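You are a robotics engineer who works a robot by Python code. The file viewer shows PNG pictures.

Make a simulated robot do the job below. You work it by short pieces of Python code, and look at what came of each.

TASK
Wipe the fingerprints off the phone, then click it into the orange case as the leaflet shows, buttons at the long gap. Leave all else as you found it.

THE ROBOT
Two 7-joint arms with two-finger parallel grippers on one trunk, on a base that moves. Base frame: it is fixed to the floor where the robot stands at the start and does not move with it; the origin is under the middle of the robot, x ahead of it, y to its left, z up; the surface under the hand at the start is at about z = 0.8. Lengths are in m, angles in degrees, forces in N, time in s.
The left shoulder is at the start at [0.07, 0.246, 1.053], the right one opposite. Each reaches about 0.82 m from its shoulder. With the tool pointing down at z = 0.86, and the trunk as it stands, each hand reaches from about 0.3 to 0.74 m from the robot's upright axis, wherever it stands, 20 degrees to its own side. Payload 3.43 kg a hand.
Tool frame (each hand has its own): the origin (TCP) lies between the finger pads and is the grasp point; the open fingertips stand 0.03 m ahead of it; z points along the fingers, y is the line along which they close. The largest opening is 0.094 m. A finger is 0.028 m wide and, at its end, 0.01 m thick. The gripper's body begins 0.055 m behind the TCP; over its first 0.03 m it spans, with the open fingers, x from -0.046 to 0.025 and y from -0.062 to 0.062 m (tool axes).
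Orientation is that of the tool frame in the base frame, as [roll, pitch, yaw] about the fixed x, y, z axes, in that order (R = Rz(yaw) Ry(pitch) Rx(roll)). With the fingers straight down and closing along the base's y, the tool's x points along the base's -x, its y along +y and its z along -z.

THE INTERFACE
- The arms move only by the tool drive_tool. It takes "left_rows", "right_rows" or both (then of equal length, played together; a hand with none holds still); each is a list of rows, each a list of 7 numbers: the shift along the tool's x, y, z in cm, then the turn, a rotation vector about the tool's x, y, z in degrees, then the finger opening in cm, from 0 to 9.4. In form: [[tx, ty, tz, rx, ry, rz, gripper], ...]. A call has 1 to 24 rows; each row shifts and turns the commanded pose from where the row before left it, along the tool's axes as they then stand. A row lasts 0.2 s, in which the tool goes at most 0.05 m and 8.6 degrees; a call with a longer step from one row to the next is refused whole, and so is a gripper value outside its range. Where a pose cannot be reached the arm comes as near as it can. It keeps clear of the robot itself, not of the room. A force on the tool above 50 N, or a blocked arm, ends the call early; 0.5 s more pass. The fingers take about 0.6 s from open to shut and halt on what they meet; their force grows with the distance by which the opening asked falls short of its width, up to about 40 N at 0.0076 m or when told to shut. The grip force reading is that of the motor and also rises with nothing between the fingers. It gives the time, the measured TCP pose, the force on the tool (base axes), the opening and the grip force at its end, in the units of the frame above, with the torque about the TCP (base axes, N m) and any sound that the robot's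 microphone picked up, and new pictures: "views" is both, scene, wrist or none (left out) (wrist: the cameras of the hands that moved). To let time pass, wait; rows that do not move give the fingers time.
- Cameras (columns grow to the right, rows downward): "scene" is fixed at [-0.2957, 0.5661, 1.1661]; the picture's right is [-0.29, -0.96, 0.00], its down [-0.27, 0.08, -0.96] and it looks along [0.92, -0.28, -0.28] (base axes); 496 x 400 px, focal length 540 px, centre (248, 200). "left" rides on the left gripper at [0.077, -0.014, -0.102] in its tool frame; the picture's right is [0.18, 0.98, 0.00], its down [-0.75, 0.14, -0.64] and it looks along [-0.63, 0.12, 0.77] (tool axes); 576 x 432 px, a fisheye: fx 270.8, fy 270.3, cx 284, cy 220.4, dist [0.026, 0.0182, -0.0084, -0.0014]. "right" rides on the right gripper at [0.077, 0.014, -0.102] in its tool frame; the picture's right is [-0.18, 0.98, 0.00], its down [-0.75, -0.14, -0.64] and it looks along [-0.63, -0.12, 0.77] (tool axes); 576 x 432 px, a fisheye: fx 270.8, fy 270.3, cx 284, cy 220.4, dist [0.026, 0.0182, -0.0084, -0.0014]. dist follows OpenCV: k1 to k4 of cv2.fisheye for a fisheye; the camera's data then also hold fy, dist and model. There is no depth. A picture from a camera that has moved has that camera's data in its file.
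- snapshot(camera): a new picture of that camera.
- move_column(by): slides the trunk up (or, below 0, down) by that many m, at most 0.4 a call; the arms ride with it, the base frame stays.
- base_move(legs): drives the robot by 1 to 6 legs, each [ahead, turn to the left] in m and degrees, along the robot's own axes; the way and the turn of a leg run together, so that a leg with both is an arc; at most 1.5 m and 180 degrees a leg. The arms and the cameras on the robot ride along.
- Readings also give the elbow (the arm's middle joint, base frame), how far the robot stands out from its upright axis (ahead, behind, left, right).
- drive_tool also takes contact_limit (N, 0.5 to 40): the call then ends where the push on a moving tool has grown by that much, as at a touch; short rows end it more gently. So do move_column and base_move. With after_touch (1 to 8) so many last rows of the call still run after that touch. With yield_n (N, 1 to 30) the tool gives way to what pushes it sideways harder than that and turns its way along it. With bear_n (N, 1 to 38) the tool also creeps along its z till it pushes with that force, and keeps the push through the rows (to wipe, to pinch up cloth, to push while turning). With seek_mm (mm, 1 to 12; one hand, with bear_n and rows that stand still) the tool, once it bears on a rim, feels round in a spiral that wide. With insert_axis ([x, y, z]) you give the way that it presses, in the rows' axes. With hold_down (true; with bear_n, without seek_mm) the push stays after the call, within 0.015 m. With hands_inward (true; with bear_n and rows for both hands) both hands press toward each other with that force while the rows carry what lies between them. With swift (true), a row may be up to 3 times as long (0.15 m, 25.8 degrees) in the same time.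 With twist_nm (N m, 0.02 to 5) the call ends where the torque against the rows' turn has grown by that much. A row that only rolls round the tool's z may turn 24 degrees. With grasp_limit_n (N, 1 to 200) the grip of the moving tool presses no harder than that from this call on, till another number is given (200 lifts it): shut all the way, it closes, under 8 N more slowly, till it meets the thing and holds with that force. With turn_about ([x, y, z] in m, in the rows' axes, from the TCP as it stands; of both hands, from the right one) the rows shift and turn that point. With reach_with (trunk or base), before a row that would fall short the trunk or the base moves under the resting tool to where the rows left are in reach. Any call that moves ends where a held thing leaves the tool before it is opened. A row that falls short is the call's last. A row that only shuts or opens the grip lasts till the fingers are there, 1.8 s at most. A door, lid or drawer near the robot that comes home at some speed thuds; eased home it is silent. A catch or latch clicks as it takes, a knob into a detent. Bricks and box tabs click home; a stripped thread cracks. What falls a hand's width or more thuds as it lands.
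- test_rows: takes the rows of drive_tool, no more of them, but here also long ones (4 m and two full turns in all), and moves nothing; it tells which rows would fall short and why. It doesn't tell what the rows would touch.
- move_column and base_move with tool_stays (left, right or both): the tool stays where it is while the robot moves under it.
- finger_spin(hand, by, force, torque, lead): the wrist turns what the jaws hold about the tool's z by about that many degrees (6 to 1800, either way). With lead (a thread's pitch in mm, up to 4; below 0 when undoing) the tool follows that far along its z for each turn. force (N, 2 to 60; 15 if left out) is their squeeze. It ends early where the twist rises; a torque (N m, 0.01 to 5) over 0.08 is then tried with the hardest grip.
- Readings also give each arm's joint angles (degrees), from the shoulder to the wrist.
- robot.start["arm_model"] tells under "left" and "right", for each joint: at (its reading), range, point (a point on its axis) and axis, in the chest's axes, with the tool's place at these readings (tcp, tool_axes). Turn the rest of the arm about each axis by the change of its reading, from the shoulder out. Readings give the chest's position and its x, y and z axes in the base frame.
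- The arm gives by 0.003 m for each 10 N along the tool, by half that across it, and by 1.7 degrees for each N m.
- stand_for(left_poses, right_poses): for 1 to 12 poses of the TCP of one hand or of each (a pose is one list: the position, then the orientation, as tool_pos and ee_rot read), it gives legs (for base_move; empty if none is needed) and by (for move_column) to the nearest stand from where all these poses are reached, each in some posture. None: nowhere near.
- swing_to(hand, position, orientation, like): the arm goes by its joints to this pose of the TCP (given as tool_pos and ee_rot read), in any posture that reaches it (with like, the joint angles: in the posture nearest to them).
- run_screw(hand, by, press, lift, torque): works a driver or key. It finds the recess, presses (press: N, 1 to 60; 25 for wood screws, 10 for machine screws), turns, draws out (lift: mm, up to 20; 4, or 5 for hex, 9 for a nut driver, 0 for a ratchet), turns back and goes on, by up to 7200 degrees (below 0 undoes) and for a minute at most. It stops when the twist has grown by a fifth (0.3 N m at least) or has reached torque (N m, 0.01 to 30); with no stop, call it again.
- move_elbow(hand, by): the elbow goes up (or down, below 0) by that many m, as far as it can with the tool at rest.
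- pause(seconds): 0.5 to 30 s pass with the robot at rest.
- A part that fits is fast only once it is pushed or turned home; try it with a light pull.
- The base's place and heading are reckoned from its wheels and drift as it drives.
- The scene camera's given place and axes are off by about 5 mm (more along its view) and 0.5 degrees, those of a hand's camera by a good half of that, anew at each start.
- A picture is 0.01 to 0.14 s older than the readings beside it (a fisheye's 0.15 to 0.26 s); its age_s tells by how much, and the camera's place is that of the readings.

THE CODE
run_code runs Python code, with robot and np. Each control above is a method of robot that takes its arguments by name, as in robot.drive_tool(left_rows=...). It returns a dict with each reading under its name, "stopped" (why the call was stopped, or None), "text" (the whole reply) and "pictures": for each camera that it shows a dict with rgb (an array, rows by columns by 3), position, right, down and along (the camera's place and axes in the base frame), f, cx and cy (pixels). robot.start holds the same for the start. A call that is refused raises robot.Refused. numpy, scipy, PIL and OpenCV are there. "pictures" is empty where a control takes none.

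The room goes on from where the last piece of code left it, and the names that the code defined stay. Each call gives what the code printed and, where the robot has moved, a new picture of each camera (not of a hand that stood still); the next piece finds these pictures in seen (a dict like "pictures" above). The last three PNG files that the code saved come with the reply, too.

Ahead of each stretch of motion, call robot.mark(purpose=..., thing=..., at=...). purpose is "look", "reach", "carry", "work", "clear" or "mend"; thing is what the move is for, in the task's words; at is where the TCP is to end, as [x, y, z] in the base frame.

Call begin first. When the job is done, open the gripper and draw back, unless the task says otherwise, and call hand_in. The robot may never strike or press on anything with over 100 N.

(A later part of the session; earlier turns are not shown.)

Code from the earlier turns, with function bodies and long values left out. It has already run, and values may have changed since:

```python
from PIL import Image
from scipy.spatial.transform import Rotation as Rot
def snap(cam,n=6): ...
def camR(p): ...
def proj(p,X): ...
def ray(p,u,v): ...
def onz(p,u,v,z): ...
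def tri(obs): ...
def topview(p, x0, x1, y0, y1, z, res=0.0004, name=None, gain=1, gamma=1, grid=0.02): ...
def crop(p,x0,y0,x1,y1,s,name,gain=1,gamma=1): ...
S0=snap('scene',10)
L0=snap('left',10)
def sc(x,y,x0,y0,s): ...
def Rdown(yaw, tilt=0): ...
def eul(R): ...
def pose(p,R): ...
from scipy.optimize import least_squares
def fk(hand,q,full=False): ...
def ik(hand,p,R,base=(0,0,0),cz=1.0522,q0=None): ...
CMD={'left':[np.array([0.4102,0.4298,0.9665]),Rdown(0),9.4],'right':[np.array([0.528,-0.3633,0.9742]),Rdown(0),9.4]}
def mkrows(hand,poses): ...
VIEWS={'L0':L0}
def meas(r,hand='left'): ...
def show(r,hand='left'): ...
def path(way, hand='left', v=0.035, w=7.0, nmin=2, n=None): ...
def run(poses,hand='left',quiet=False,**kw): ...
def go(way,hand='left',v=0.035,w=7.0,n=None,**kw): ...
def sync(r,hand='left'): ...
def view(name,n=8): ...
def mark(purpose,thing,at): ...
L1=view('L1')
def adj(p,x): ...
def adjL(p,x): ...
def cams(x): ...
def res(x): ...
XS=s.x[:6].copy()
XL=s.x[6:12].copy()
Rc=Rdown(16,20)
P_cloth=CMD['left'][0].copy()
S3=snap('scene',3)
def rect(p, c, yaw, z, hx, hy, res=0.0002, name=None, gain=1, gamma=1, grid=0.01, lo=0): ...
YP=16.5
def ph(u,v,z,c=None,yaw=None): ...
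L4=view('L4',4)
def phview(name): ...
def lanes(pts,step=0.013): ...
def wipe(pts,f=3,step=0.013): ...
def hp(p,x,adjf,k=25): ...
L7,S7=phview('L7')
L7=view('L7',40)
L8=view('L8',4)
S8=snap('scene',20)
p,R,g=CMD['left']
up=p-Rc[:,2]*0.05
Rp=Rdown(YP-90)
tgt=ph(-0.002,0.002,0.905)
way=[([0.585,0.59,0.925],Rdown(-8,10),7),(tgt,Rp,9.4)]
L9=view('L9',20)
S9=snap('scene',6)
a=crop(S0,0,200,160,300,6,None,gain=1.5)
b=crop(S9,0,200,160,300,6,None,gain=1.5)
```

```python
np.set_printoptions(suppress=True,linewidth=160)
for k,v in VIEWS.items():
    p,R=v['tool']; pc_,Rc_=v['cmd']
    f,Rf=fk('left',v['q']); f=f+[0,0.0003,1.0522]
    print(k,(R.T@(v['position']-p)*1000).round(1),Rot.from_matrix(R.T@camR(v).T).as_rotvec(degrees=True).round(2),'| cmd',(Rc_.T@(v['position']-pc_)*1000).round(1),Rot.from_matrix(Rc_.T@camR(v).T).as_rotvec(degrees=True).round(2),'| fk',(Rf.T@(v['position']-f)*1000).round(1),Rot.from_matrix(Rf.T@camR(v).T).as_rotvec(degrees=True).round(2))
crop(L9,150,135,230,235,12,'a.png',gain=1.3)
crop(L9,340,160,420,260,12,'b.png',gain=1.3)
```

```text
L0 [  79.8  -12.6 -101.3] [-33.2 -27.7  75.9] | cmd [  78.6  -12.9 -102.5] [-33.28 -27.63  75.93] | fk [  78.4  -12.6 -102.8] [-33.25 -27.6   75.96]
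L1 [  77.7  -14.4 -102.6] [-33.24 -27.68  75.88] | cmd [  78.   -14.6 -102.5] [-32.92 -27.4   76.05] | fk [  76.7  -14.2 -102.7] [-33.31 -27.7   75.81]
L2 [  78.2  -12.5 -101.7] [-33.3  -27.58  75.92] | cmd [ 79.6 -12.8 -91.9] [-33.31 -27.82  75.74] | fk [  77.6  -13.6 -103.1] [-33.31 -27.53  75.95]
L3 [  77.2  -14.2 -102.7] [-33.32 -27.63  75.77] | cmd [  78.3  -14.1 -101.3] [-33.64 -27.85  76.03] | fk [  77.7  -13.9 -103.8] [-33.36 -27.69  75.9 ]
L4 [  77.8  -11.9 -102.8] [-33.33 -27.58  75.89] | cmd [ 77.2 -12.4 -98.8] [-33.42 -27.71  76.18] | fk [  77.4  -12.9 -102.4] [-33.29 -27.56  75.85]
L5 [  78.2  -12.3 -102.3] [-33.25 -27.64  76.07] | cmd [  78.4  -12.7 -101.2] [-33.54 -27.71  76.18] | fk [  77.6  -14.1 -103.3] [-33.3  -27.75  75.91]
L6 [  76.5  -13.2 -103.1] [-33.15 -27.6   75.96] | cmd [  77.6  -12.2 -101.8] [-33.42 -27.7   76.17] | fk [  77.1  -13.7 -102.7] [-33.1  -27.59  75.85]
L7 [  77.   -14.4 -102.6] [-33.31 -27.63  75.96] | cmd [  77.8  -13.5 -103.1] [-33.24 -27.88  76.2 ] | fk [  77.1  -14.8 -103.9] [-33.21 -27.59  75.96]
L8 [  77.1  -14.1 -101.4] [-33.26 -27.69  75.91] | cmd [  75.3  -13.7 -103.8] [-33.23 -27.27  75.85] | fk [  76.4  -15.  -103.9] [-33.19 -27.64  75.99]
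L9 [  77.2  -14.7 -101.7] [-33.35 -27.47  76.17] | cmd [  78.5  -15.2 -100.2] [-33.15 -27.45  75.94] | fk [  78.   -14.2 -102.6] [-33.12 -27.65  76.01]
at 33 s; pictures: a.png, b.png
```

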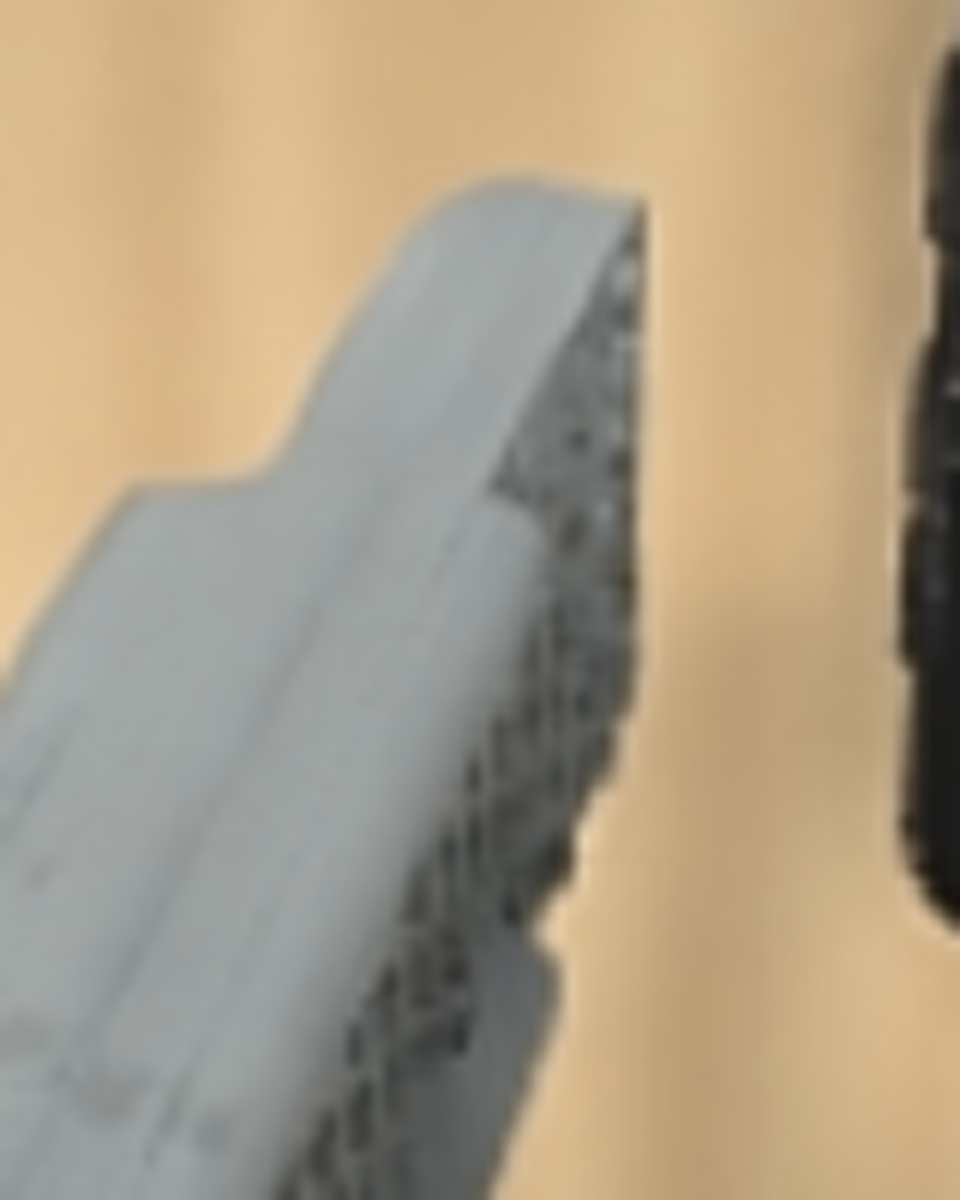

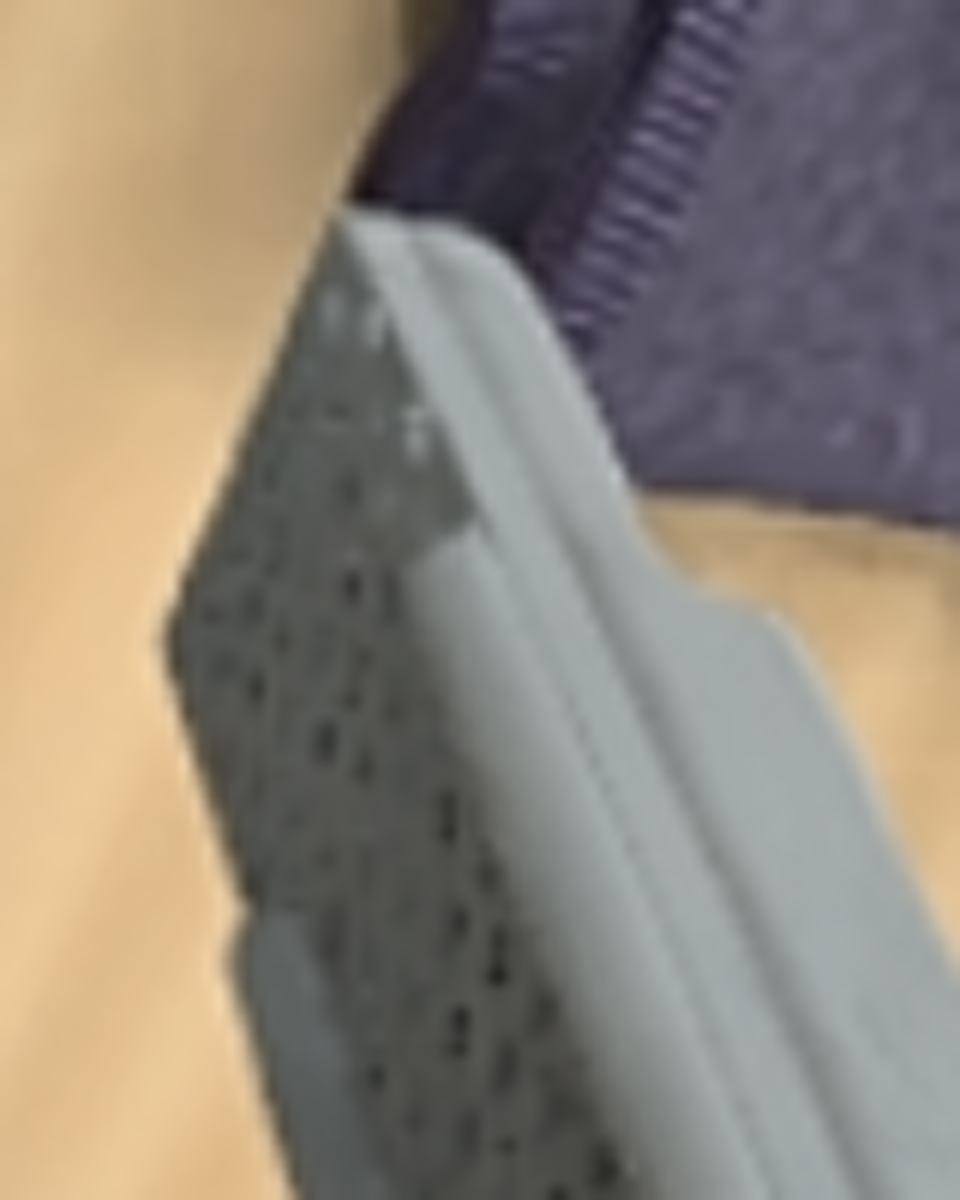

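```python
from scipy.ndimage import map_coordinates, gaussian_filter1d
TC=np.array([77.4,-13.8,-102.4])/1000; RN=Rot.from_rotvec([-33.26,-27.62,75.94],degrees=True).as_matrix()
def toolpose(v):
    R=Rot.from_matrix(camR(v).T@RN.T).as_matrix(); return v['position']-R@TC,R
TOOLCAM=dict(L0); TOOLCAM.update(position=TC,right=RN[:,0],down=RN[:,1],along=RN[:,2])
def rrect(L,W,r,n=(14,7),corners=True):
    # outline points (a along length, b across) and outward normals
    P=[];N=[]
    for s in(1,-1):
        for t in np.linspace(-1,1,n[0]): P.append([t*(L/2-r),s*W/2]);N.append([0,s])
        for t in np.linspace(-1,1,n[1]): P.append([s*L/2,t*(W/2-r)]);N.append([s,0])
        if corners:
            for s2 in(1,-1):
                d=np.array([s,s2])/2**.5; P.append(np.array([s*(L/2-r),s2*(W/2-r)])+r*d);N.append(d)
    return np.array(P,float),np.array(N,float)
def rz(a): return Rot.from_euler('z',a,degrees=True).as_matrix()
def phone_sil(cam,c,yaw,zt,L,W,r,th):
    P,N=rrect(L,W,r); R=rz(yaw)[:2,:2]; P=P@R.T+c; N=N@R.T
    vis=((cam['position'][:2]-P)*N).sum(1)>0
    return np.c_[P,np.where(vis,zt-th,zt)],np.c_[N,np.zeros(len(N))]
def edges(img,uv,nrm,w=5,pol=1):
    t=np.arange(-w,w+0.01,0.1); out=[]
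    for p,n in zip(uv,nrm):
        q=p+t[:,None]*n; tn=np.array([-n[1],n[0]])
        if q.min()<2 or q[:,0].max()>img.shape[1]-3 or q[:,1].max()>img.shape[0]-3: out.append((0,0,0,0)); continue
        pr=np.mean([map_coordinates(img,(q+k*tn)[:,::-1].T,order=1) for k in(-1.5,-0.75,0,0.75,1.5)],0)
        d=gaussian_filter1d(pr,6,order=1)*10; d=d*pol if pol else abs(d); i=np.argmax(d[5:-5])+5
        out.append((t[i],d[i],pr[max(i-25,0)],pr[min(i+25,len(t)-1)]))
    return np.array(out)
def projn(cam,X,N):
    uv=proj(cam,X); T=np.cross(N,[0,0,1.]); tt=proj(cam,X+T*1e-4)-uv; n=np.c_[-tt[:,1],tt[:,0]]; n/=np.linalg.norm(n,axis=1)[:,None]
    s=np.sign(((proj(cam,X+N*1e-4)-uv)*n).sum(1)); return uv,n*s[:,None]
def blob(v,uv,rad=3):
    g=v['avg'][...,2]-0.5*v['avg'][...,0]; u0,v0=np.round(uv).astype(int)
    s=g[v0-5:v0+6,u0-5:u0+6]; j,i=np.unravel_index(np.argmax(s*(v['avg'][v0-5:v0+6,u0-5:u0+6,0]<55)),s.shape); u0+=i-5;v0+=j-5
    s=g[v0-rad:v0+rad+1,u0-rad:u0+rad+1]; s=np.clip(s-np.median(s)-0.2*(s[rad,rad]-np.median(s)),0,None); yy,xx=np.mgrid[-rad:rad+1,-rad:rad+1]
    return np.array([u0+(s*xx).sum()/s.sum(),v0+(s*yy).sum()/s.sum()])
vs=['L0','L1','L4','L5','L6','L7','L9']
tips=np.array([sc(648,198,150,135,12),sc(638,680,150,135,12),sc(335,207,340,160,12),sc(163,635,340,160,12)])
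def tipsX(w,hw,zt=0.03): return np.array([[hw,-w/2,zt],[-hw,-w/2,zt],[hw,w/2,zt],[-hw,w/2,zt]])
x=np.r_[XL,515,546,YP-90,808,160,74,10,7.5,72,13,np.zeros(6*len(vs))]
def camk(x,i): return adj(adjL(VIEWS[vs[i]],x[:6]),x[16+6*i:22+6*i])
def sil(x,c): return phone_sil(c,x[6:8]/1000,x[8],x[9]/1000,*(x[10:14]/1000))
def dot(x): return np.r_[x[6:8]/1000,x[9]/1000+0.0005]+rz(x[8])[:,0]*x[14]/1000
for it in range(3):
    E=[]
    for i,k in enumerate(vs):
        c=camk(x,i); uv,n=projn(c,*sil(x,c)); e=edges(VIEWS[k]['avg'][...,0],uv,n,w=7 if it==0 else 4)
        ok=(e[:,1]>25)&(e[:,2]<60)&(e[:,3]>120); E.append((ok,uv+e[:,:1]*n,n))
    D={i:blob(VIEWS[vs[i]],proj(camk(x,i),dot(x)),2) for i in(0,2,3,5,6)}
    def res(x):
        o=[x[:3]/3,x[3:6]/0.3,[(x[13]-7.5)/1,(x[15]-13)/1]]
        for i,(ok,q,n) in enumerate(E):
            c=camk(x,i); o.append(((proj(c,sil(x,c)[0])-q)*n).sum(1)[ok]/0.6); o+= [x[16+6*i:19+6*i]/0.5,x[19+6*i:22+6*i]/0.07]
            if i in D: o.append((proj(c,dot(x))-D[i])/0.3)
        o.append((proj(adjL(TOOLCAM,x[:6]),tipsX(0.0927,x[15]/1000))-tips).ravel()/0.6)
        return np.concatenate(o)
    s=least_squares(res,x,loss='soft_l1',x_scale='jac'); x=s.x
print(x[:6].round(2),x[6:16].round(2),s.cost,[e[0].sum() for e in E]); print(x[16:].reshape(-1,6).round(2)); print(s.fun[-8:]*0.6)
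print(np.sqrt(np.diag(np.linalg.inv(s.jac.T@s.jac)))[:16].round(2))
```

```text
[-0.03 -4.15 -1.73 -0.24 -0.2   0.47] [513.44 546.08 -73.04 806.25 159.88  74.76  10.86   7.75  72.08  13.4 ] 42.072177973953735 [np.int64(29), np.int64(20), np.int64(11), np.int64(13), np.int64(18), np.int64(14), np.int64(39)]
[[ 0.32 -0.16 -0.07 -0.03 -0.03 -0.02]
 [-3.07 -0.14 -0.48  0.    0.05 -0.04]
 [ 0.27 -0.45  0.58 -0.03 -0.03 -0.  ]
 [ 0.15  1.15 -0.03  0.05 -0.01 -0.02]
 [-0.37 -0.01  0.02  0.    0.01  0.01]
 [-0.48 -0.16 -0.25 -0.    0.03 -0.02]
 [ 1.97  0.43  0.33  0.01 -0.05  0.73]]
[ 0.05902797  0.24350556  0.52170801  0.20260224 -0.72302449 -0.04891658 -0.94979758 -0.07894982]
[0.58 0.5  0.82 0.17 0.17 0.16 0.68 0.46 0.21 0.97 0.73 0.37 0.5  0.58 0.35 0.23]
at 33 s; pictures: none, as the robot has not moved
```

```python
x=np.r_[x[:16],np.zeros(6*len(vs)),0,0]
def tiltz(x,X):
    a=(X[...,:2]-x[6:8]/1000)@rz(x[8])[:2,:2]; X=X.copy(); X[...,2]+=a[...,0]*np.radians(x[-2])+a[...,1]*np.radians(x[-1]); return X
def sil(x,c):
    X,N=phone_sil(c,x[6:8]/1000,x[8],x[9]/1000,*(x[10:14]/1000)); return tiltz(x,X),N
def dot(x): return tiltz(x,np.r_[x[6:8]/1000,x[9]/1000+0.0005]+rz(x[8])[:,0]*x[14]/1000)
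Pp,_=rrect(.16,.0745,.0105); nobtn=~((Pp[:,1]<-0.036)&(Pp[:,0]>0)&(Pp[:,0]<0.058))
for it in range(3):
    E=[]
    for i,k in enumerate(vs):
        c=camk(x,i); uv,n=projn(c,*sil(x,c)); e=edges(VIEWS[k]['avg'][...,0],uv,n,w=7 if it==0 else 4)
        ok=(e[:,1]>25)&(e[:,2]<60)&(e[:,3]>120)&nobtn; E.append((ok,uv+e[:,:1]*n,n))
    def res2(x): return np.r_[res(x),x[-2:]/1.0]
    s=least_squares(res2,x,loss='soft_l1',x_scale='jac'); x=s.x
print(x[:6].round(2),x[6:16].round(2),x[-2:].round(2),s.cost,[e[0].sum() for e in E]); print(x[16:-2].reshape(-1,6).round(2)); print(s.fun[-10:-2]*0.6)
for i in D: print(vs[i],(proj(camk(x,i),dot(x))-D[i]).round(2))
ims=[]
for i in (0,1,2,3,4,6):
    ims.append(rect(adjL(VIEWS[vs[i]],x[:6]),x[6:8]/1000,x[8]+90,x[9]/1000,0.05,0.09,res=0.00025,gain=1.5,gamma=0.7))
Image.fromarray(np.vstack([np.hstack(ims[0:2]),np.hstack(ims[2:4]),np.hstack(ims[4:6])])).save('a.png')
```

```text
[ 0.06 -4.18 -1.88 -0.26 -0.21  0.43] [513.24 546.18 -73.08 806.47 159.75  74.64  10.75   7.88  72.08  13.42] [ 0.18 -0.04] 36.44407985685771 [np.int64(24), np.int64(20), np.int64(12), np.int64(13), np.int64(17), np.int64(14), np.int64(34)]
[[ 0.31 -0.1  -0.09 -0.03 -0.03 -0.01]
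 [-3.18 -0.11 -0.43  0.01  0.05 -0.04]
 [ 0.4  -0.61  0.4  -0.03 -0.03 -0.  ]
 [ 0.11  1.17 -0.03  0.05 -0.   -0.02]
 [-0.42 -0.03 -0.    0.    0.02  0.01]
 [-0.5  -0.21 -0.26 -0.01  0.03 -0.02]
 [ 1.86  0.52  0.56  0.   -0.05  0.61]]
[ 0.09884126  0.22018945  0.54735341  0.18060086 -0.8273595  -0.00985634 -1.0703834  -0.03688446]
L0 [ 0.03 -0.  ]
L4 [-0.06 -0.2 ]
L5 [ 0.05 -0.29]
L7 [-0.03 -0.21]
L9 [ 0.15 -0.03]
at 33 s; pictures: a.png
```

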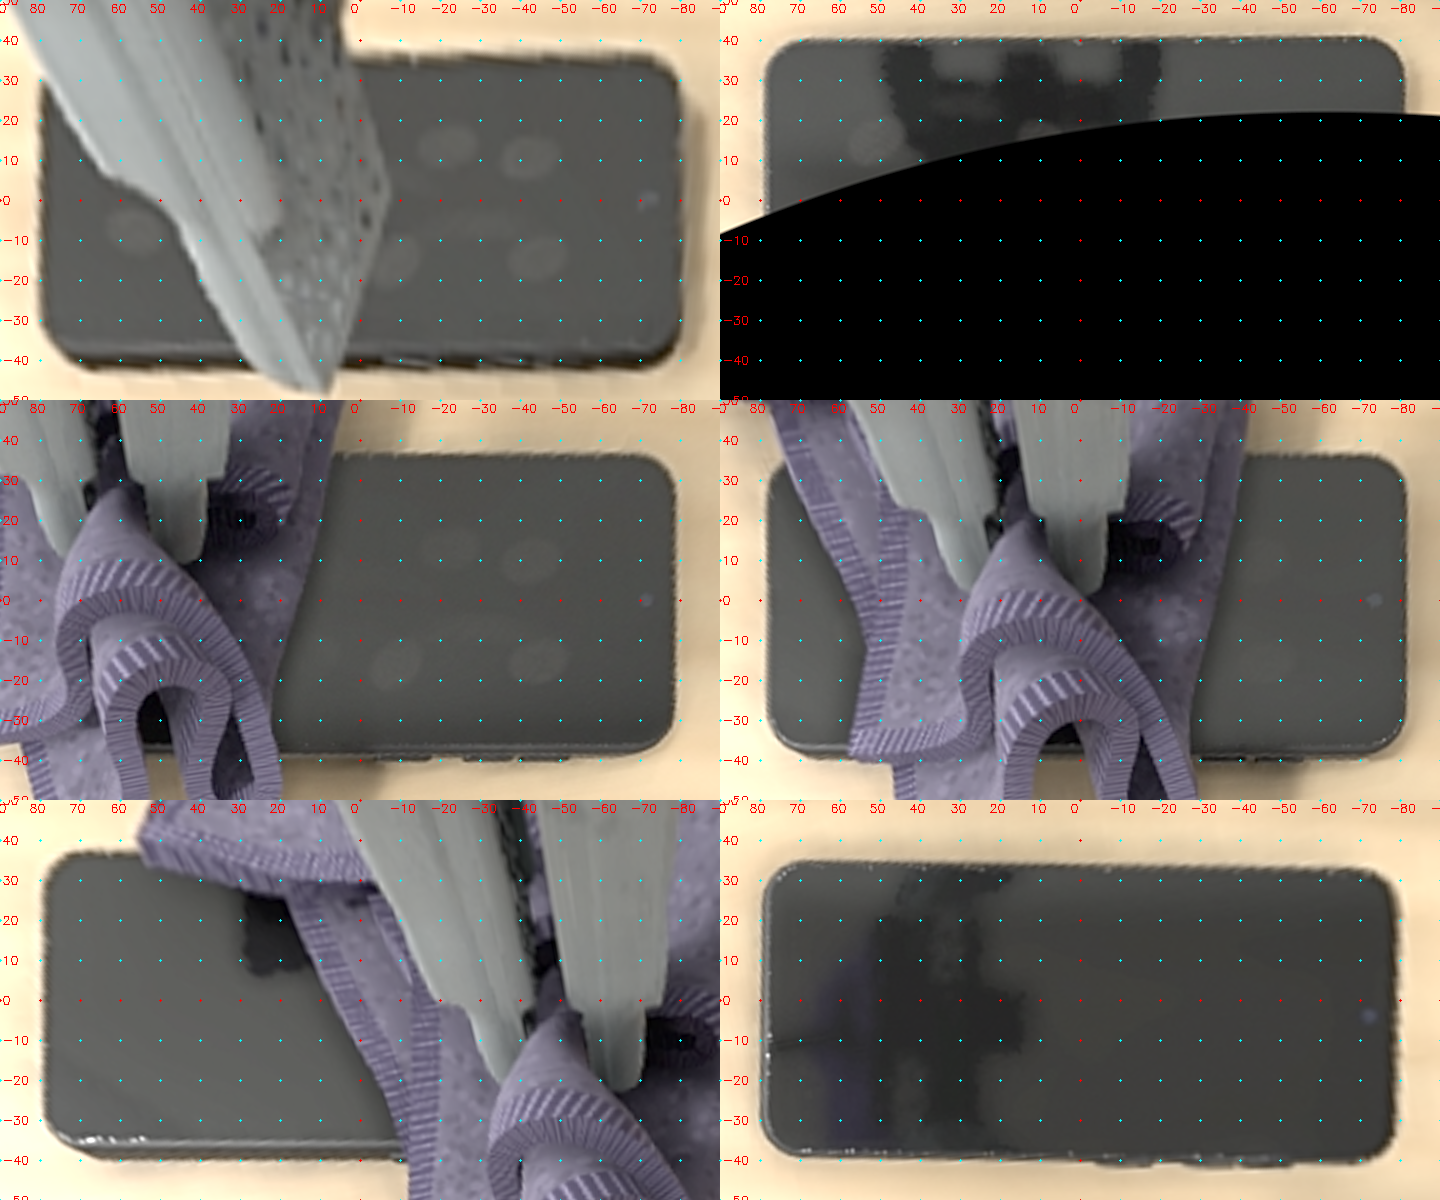

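```python
for S_ in (S0,S7,S8,S9):
    c=adj(S_,XS); uv,n=projn(c,*sil(x,c)); e=edges(S_['avg'][...,0],uv,n,w=4); print(e[[2,6,10,15,17,19,25,29,33],0].round(1))
def res(x):
    o=[x[:3]/3,x[3:6]/0.3,[(x[13]-7.5)/1,(x[15]-13.3)/1,(x[9]-808)/2]]
    for i,(ok,q,n) in enumerate(E):
        c=camk(x,i); o.append(((proj(c,sil(x,c)[0])-q)*n).sum(1)[ok]/0.4); o+= [x[16+6*i:19+6*i]/1.5,x[19+6*i:22+6*i]/0.3]
        if i in D: o.append((proj(c,dot(x))-D[i])/0.3)
    o.append((proj(adjL(TOOLCAM,x[:6]),tipsX(0.0927,x[15]/1000))-tips).ravel()/0.6)
    return np.concatenate(o)
s=least_squares(res2,x,loss='soft_l1',x_scale='jac'); x=s.x
print(x[:6].round(2),x[6:16].round(2),x[-2:].round(2),s.cost); print(x[16:-2].reshape(-1,6).round(2)); print(s.fun[-10:-2]*0.6)
XL=x[:6].copy(); PHD=x[10:15]/1000; xph=x.copy()
a=rect(adjL(L0,XL),[0.507,0.245],16.5,0.8185,0.1,0.06,gain=1.3)
b=rect(adj(S0,XS),[0.507,0.245],16.5,0.8185,0.1,0.06,gain=1.3)
Image.fromarray(np.hstack([a,b])).save('a.png')
pt,Rt=toolpose(L9); print(pt,eul(Rt))
rect(adjL(L9,XL),pt,YP-90,0.808,0.1,0.08,gain=1.5,gamma=0.7,name='b.png');
```

```text
[ 1.9  1.8  1.5 -0.2 -0.2 -0.2 -1.9 -1.7 -1.6]
[-3.3  2.8  1.5 -0.2 -0.2 -0.2 -1.3 -1.6 -1.5]
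[ 1.8  1.8  1.5 -0.2 -0.2 -0.2 -1.9 -1.7 -1.6]
[ 1.9  1.8  1.5 -0.2 -0.2 -0.2 -1.9 -1.7 -1.6]
[-0.54 -4.12 -0.84 -0.2  -0.06  0.38] [513.54 545.99 -72.9  806.58 159.36  74.33  10.75   7.91  71.84  13.31] [-0.01 -0.06] 19.088938323255338
[[ 0.69  0.09 -0.63 -0.06 -0.15  0.02]
 [-2.97 -0.19 -0.45  0.07  0.25 -0.19]
 [ 0.66 -1.07  0.5  -0.07  0.01  0.01]
 [-0.08  0.85  0.3   0.18 -0.06 -0.1 ]
 [-0.51 -0.1   0.42  0.07  0.02 -0.04]
 [-0.36 -0.54 -0.05 -0.08  0.04 -0.  ]
 [ 1.38  1.01  0.58 -0.11 -0.2   0.77]]
[-0.03004218 -0.07160995  0.30872167 -0.08037104 -0.05666882  0.12994962 -0.40920504  0.0243871 ]
[0.5137973  0.54935387 0.90255669] [179.98912841  -0.18243656 106.54658402]
at 33 s; pictures: a.png, b.png
```

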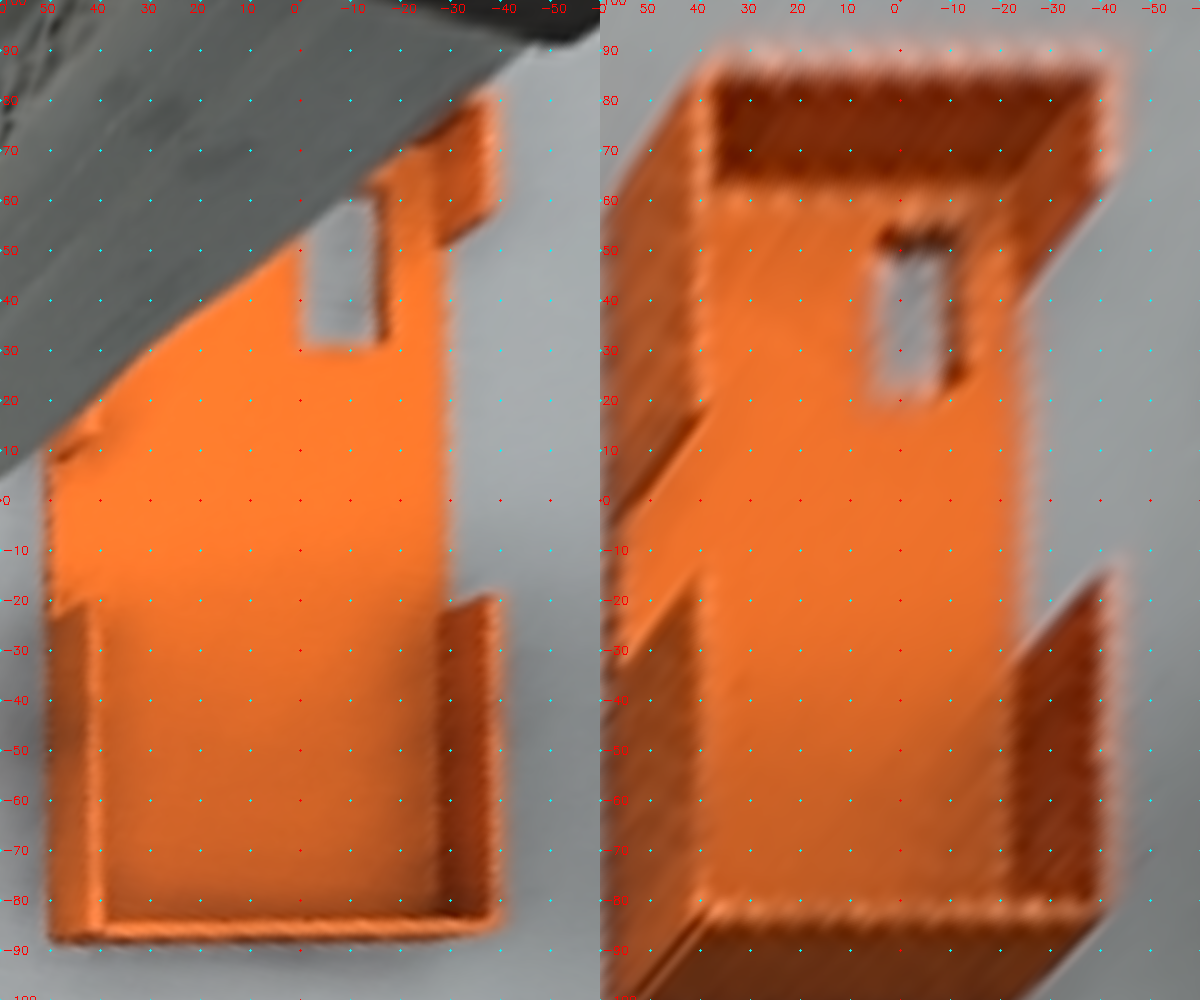

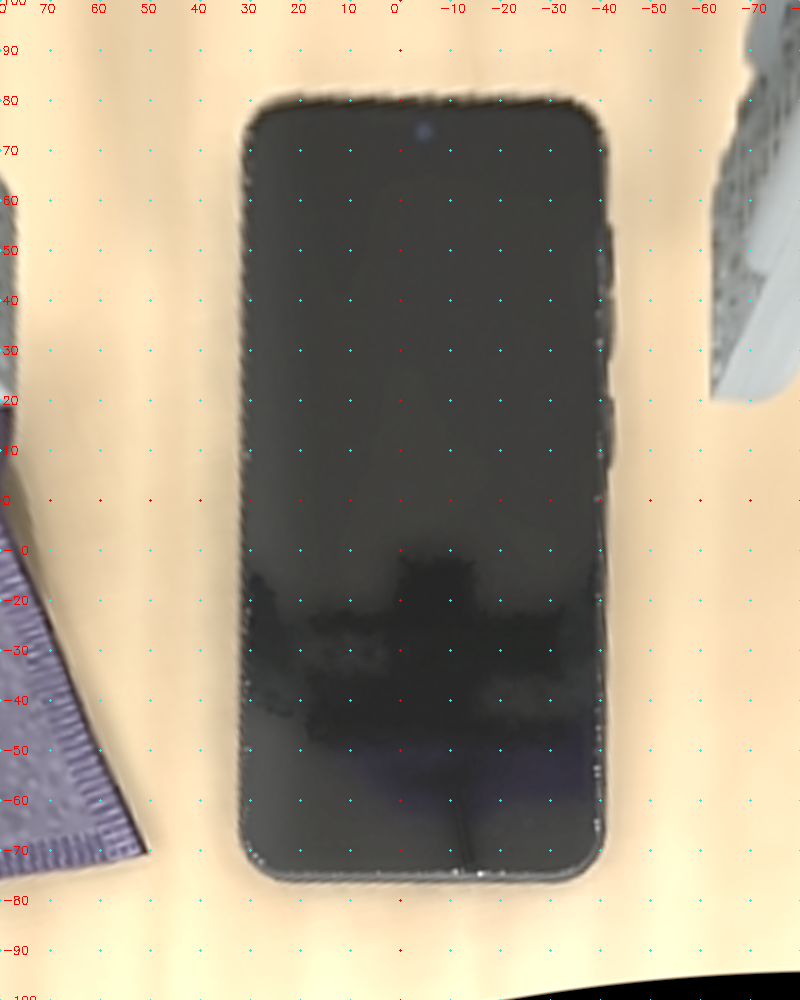

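```python
def hd(yaw,a,b,z=0): return rz(yaw)@np.array([a,b,z])/1000
tgt=CMD['left'][0]+hd(YP-90,2.5,-4.5,-61)
mark('reach','phone',tgt-[0,0,0.012])
r=go([(tgt,Rp,9.0)],v=0.02)
L10=view('L10',12)
def fit_phone(v,x0,dims=None,free_tilt=False,w=6,draw=None,thr=(20,60,90)):
    # phone pose in a frame tied to the tool: a=-x_tool (ahead), b=y_tool (left), up=-z_tool ; mm
    c=dict(v); t=adjL(TOOLCAM,XL); F=np.diag([-1,1,-1.])
    for k in('position','right','down','along'): c[k]=F@t[k]
    dims=PHD if dims is None else dims; y=np.array(list(x0)+[0,0],float)
    def S(y):
        X,N=phone_sil(c,y[:2]/1000,y[2],y[3]/1000,*dims[:4]); X[:,2]+=X[:,0]*np.radians(y[4])+X[:,1]*np.radians(y[5]); return X,N
    for it in range(3):
        uv,n=projn(c,*S(y)); e=edges(v['avg'][...,0],uv,n,w=w if it==0 else 3)
        ok=(e[:,1]>thr[0])&(e[:,2]<thr[1])&(e[:,3]>thr[2])&nobtn&~((abs(Pp[:,1])>0.036)&(Pp[:,0]>-0.02)&(Pp[:,0]<0.02)); q=uv+e[:,:1]*n
        s=least_squares(lambda y:np.r_[((proj(c,S(y)[0])-q)*n).sum(1)[ok]/0.4,y[4:]/(2 if free_tilt else 0.2)],y,loss='soft_l1',x_scale='jac'); y=s.x
    print('phone in hand frame',y.round(2),'n',ok.sum(),'rms px',(s.fun[:-2].std()*0.4).round(2))
    return y,c
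y9,_=fit_phone(L9,[2.5,-4.5,0,-96]); y10,c10=fit_phone(L10,[0,0,0,-35]); fit_phone(L9,[2.5,-4.5,0,-96],free_tilt=True);fit_phone(L10,[0,0,0,-35],free_tilt=True)
print(toolpose(L9)[0],toolpose(L10)[0],eul(toolpose(L10)[1]))
rect(c10,[0,0],0,y10[3]/1000,0.1,0.08,gain=1.5,gamma=0.7,name='b.png');
```

```text
t 34.1 stopped None pos [0.511  0.545  0.8428] d(mm) [-0.9  0.3 -1.2] rot [-179.7, 0.0, 106.7] drot [-0.09  0.29  0.2 ]
  F [0.7, 0.2, 0.2] T [0.0, 0.03, 0.04] w 0.0901 gf 0.1 q [137.2, 37.2, -11.0, 74.6, -4.3, -64.8, -77.6] chest [0.0001, 0.0005, 1.0525]
  >> left joints allow a turn about the tool's z of: [120.0, -280.0]
phone in hand frame [  3.63  -4.54  -0.25 -96.81  -0.03   0.02] n 28 rms px 0.1
phone in hand frame [  0.35   1.54   0.38 -36.02  -0.03   0.06] n 27 rms px 0.08
phone in hand frame [  3.64  -4.56  -0.24 -96.74  -0.08   0.11] n 28 rms px 0.1
phone in hand frame [  0.37   1.5    0.37 -36.06  -0.     0.29] n 27 rms px 0.07
[0.5137973  0.54935387 0.90255669] [0.51072168 0.54457388 0.84175688] [179.98535167  -0.03454412 106.66297596]
at 34 s; pictures: scene, left, b.png
```

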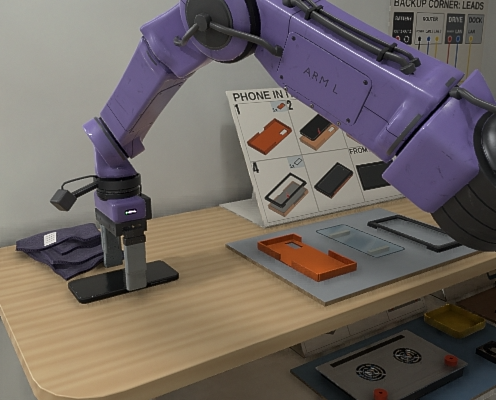

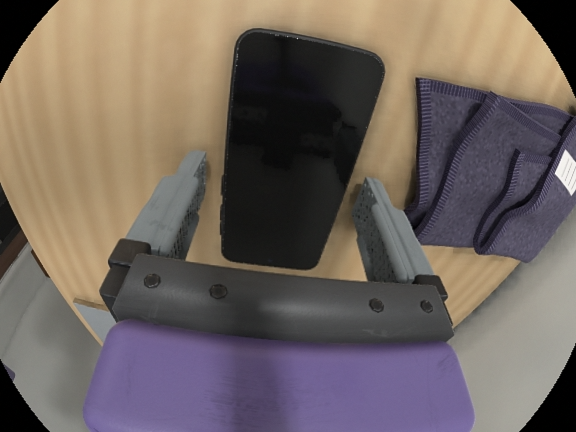

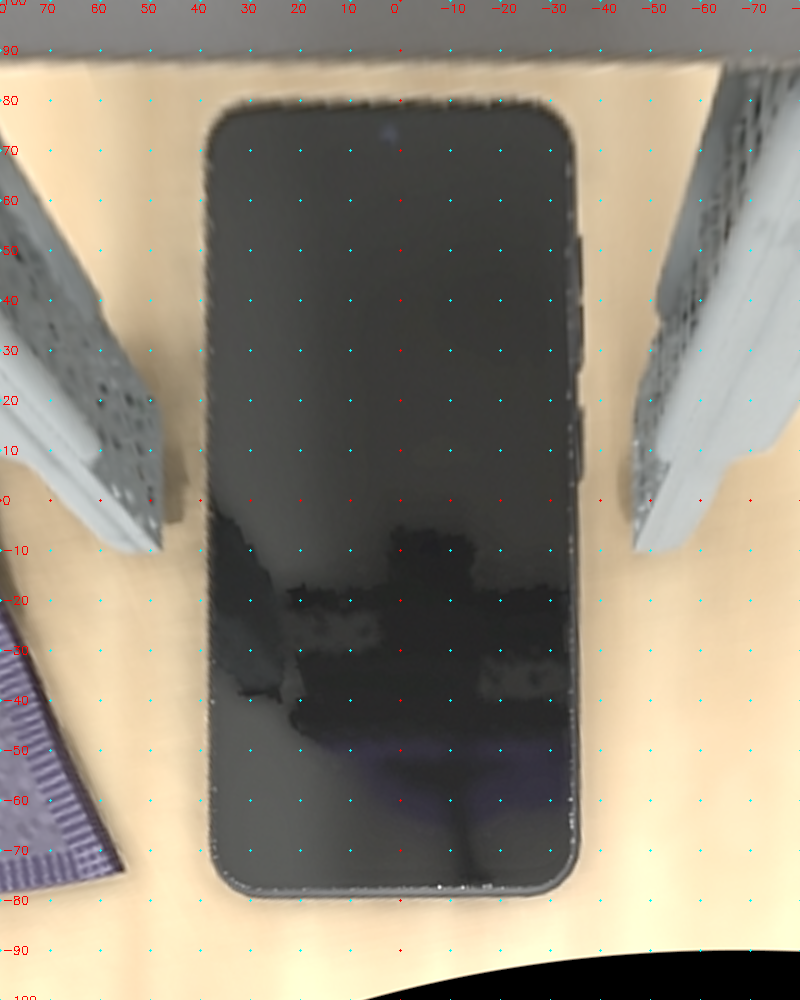

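```python
p0=CMD['left'][0]; tgt=p0+hd(YP-90,0,1.2,-12)
mark('reach','phone',tgt)
r=run([(p0+(tgt-p0)*0.5,Rp,8.7),(p0+(tgt-p0)*0.88,Rp,8.4),(tgt,Rp,8.4),(tgt,Rp,8.4),(tgt,Rp,6.0),(tgt,Rp,6.0)],grasp_limit_n=22)
L11=view('L11',12)
y11,c11=fit_phone(L11,[0,0,0,-24],free_tilt=True)
print(toolpose(L11)[0],eul(toolpose(L11)[1]))
rect(c11,[0,0],0,y11[3]/1000,0.1,0.08,gain=1.5,gamma=0.7,name='b.png');
```

```text
t 36.2 stopped None pos [0.5141 0.5472 0.8309] d(mm) [ 1.   2.2 -1.1] rot [-179.9, 0.0, 106.8] drot [-0.03  0.1   0.3 ]
  F [-0.7, -0.3, 1.2] T [0.09, 0.05, 0.0] w 0.0757 gf 19.2 q [135.1, 37.6, -10.1, 73.5, -4.4, -63.9, -78.1] chest [0.0001, 0.0006, 1.0525]
  >> left_mean force: [-0.07, 0.05, 0.46]
  >> right_mean force: [-0.21, 0.05, 0.19]
  >> left joints allow a turn about the tool's z of: [120.0, -280.0]
  >> heard: click
phone in hand frame [  1.09   0.11   0.5  -24.26  -0.07  -0.09] n 18 rms px 0.09
[0.51281334 0.5466152  0.83042525] [-179.85922557   -0.03047243  106.70846502]
at 36 s; pictures: scene, left, b.png
```

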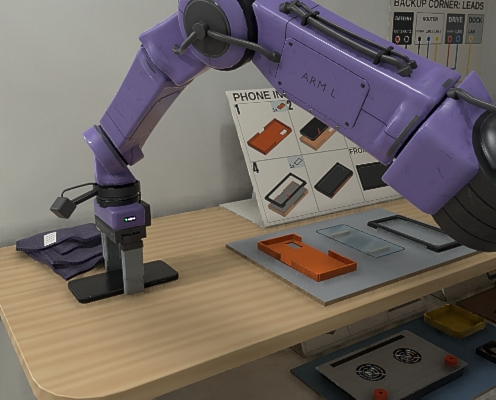

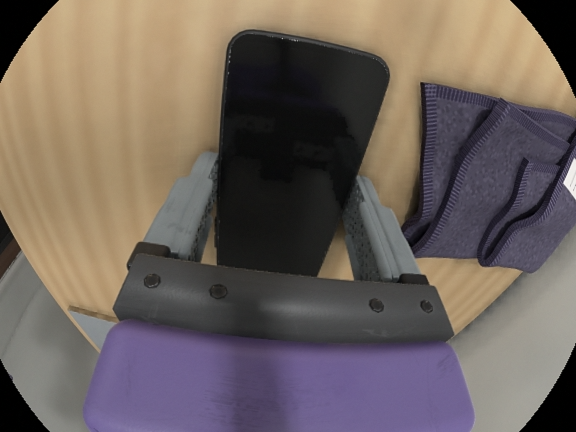

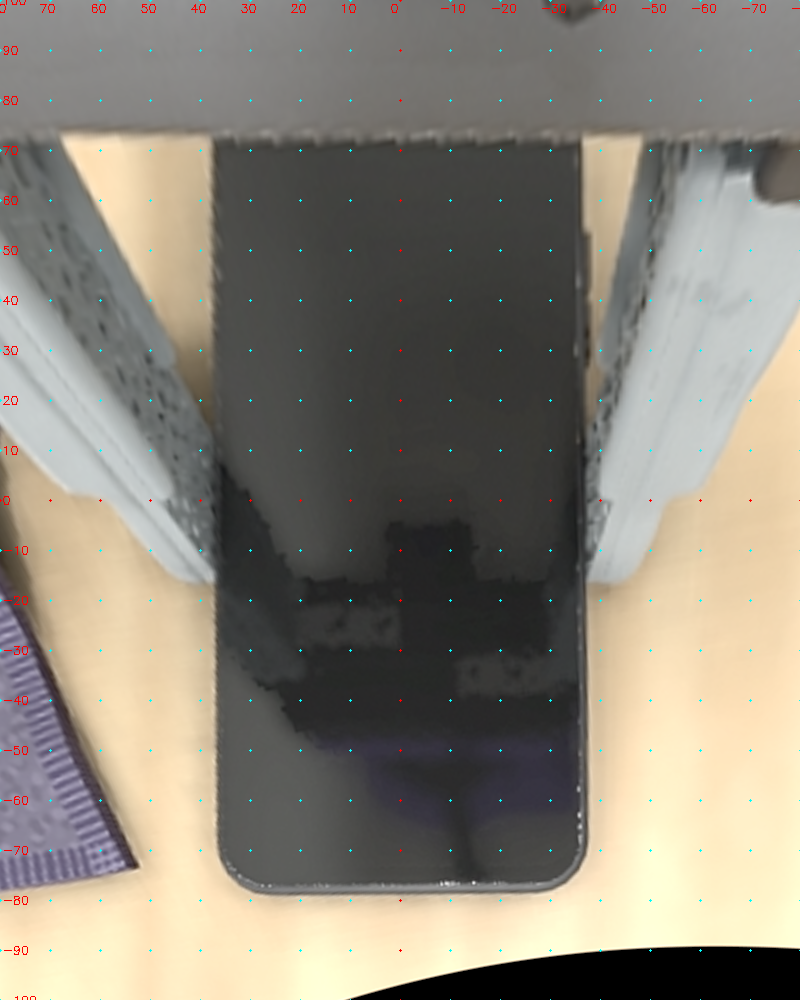

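```python
print(r['text'])
L11=view('L11',30); S11=snap('scene',10)
a=crop(L10,195,140,255,270,9,None,gain=1.6,gamma=0.7); b=crop(L11,195,140,255,270,9,None,gain=1.6,gamma=0.7); c=crop(L11,325,150,385,280,9,None,gain=1.6,gamma=0.7)
Image.fromarray(np.hstack([a,b,c])).save('a.png')
a=crop(S0,110,255,190,305,12,None,gain=2.5,gamma=0.7); b=crop(S11,110,255,190,305,12,None,gain=2.5,gamma=0.7)
Image.fromarray(np.vstack([a,b])).save('b.png')
a=crop(L4,75,55,235,100,8,None,gain=2,gamma=0.7); b=crop(L7,75,100,235,145,8,None,gain=2,gamma=0.7); c=crop(L0,285,172,365,200,16,None,gain=2,gamma=0.7)
Image.fromarray(np.vstack([a,b,c])).save('c.png')
```

```text
time_s: 36.2
left_tool_pos: [0.5141, 0.5472, 0.8309]
left_ee_rot: [-179.9, 0.0, 106.8]
left_force: [-0.7, -0.3, 1.2]
left_mean force: [-0.07, 0.05, 0.46]
left_ft_torque: [0.09, 0.05, 0.0]
left_width: 0.0757
left_grip_force: 19.2
left_joint angles: [135.1, 37.6, -10.1, 73.5, -4.4, -63.9, -78.1]
left_elbow: [0.2496, 0.4265, 1.1931]
right_tool_pos: [0.5287, -0.3637, 0.974]
right_ee_rot: [179.9, 0.1, 179.9]
right_force: [-0.4, 0.6, -0.3]
right_mean force: [-0.21, 0.05, 0.19]
right_ft_torque: [0.06, 0.03, -0.02]
right_width: 0.094
right_grip_force: 0.1
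right_joint angles: [149.9, -2.2, -20.8, 89.6, 34.3, -74.5, -2.6]
right_elbow: [0.2387, -0.2459, 1.2901]
left joints allow a turn about the tool's z of: [120.0, -280.0]
trunk travel left (down, up): [-0.633, 0.207]
robot x, y, heading: [0.0054, -0.0002, 0.1]
stands out: [0.576, 0.272, 0.643, 0.425]
chest position: [0.0001, 0.0006, 1.0525]
chest axes: [[1.0, 0.0, -0.0001], [0.0, 1.0, 0.0], [0.0001, 0.0, 1.0]]
heard: click
at 36 s; pictures: a.png, b.png, c.png
```

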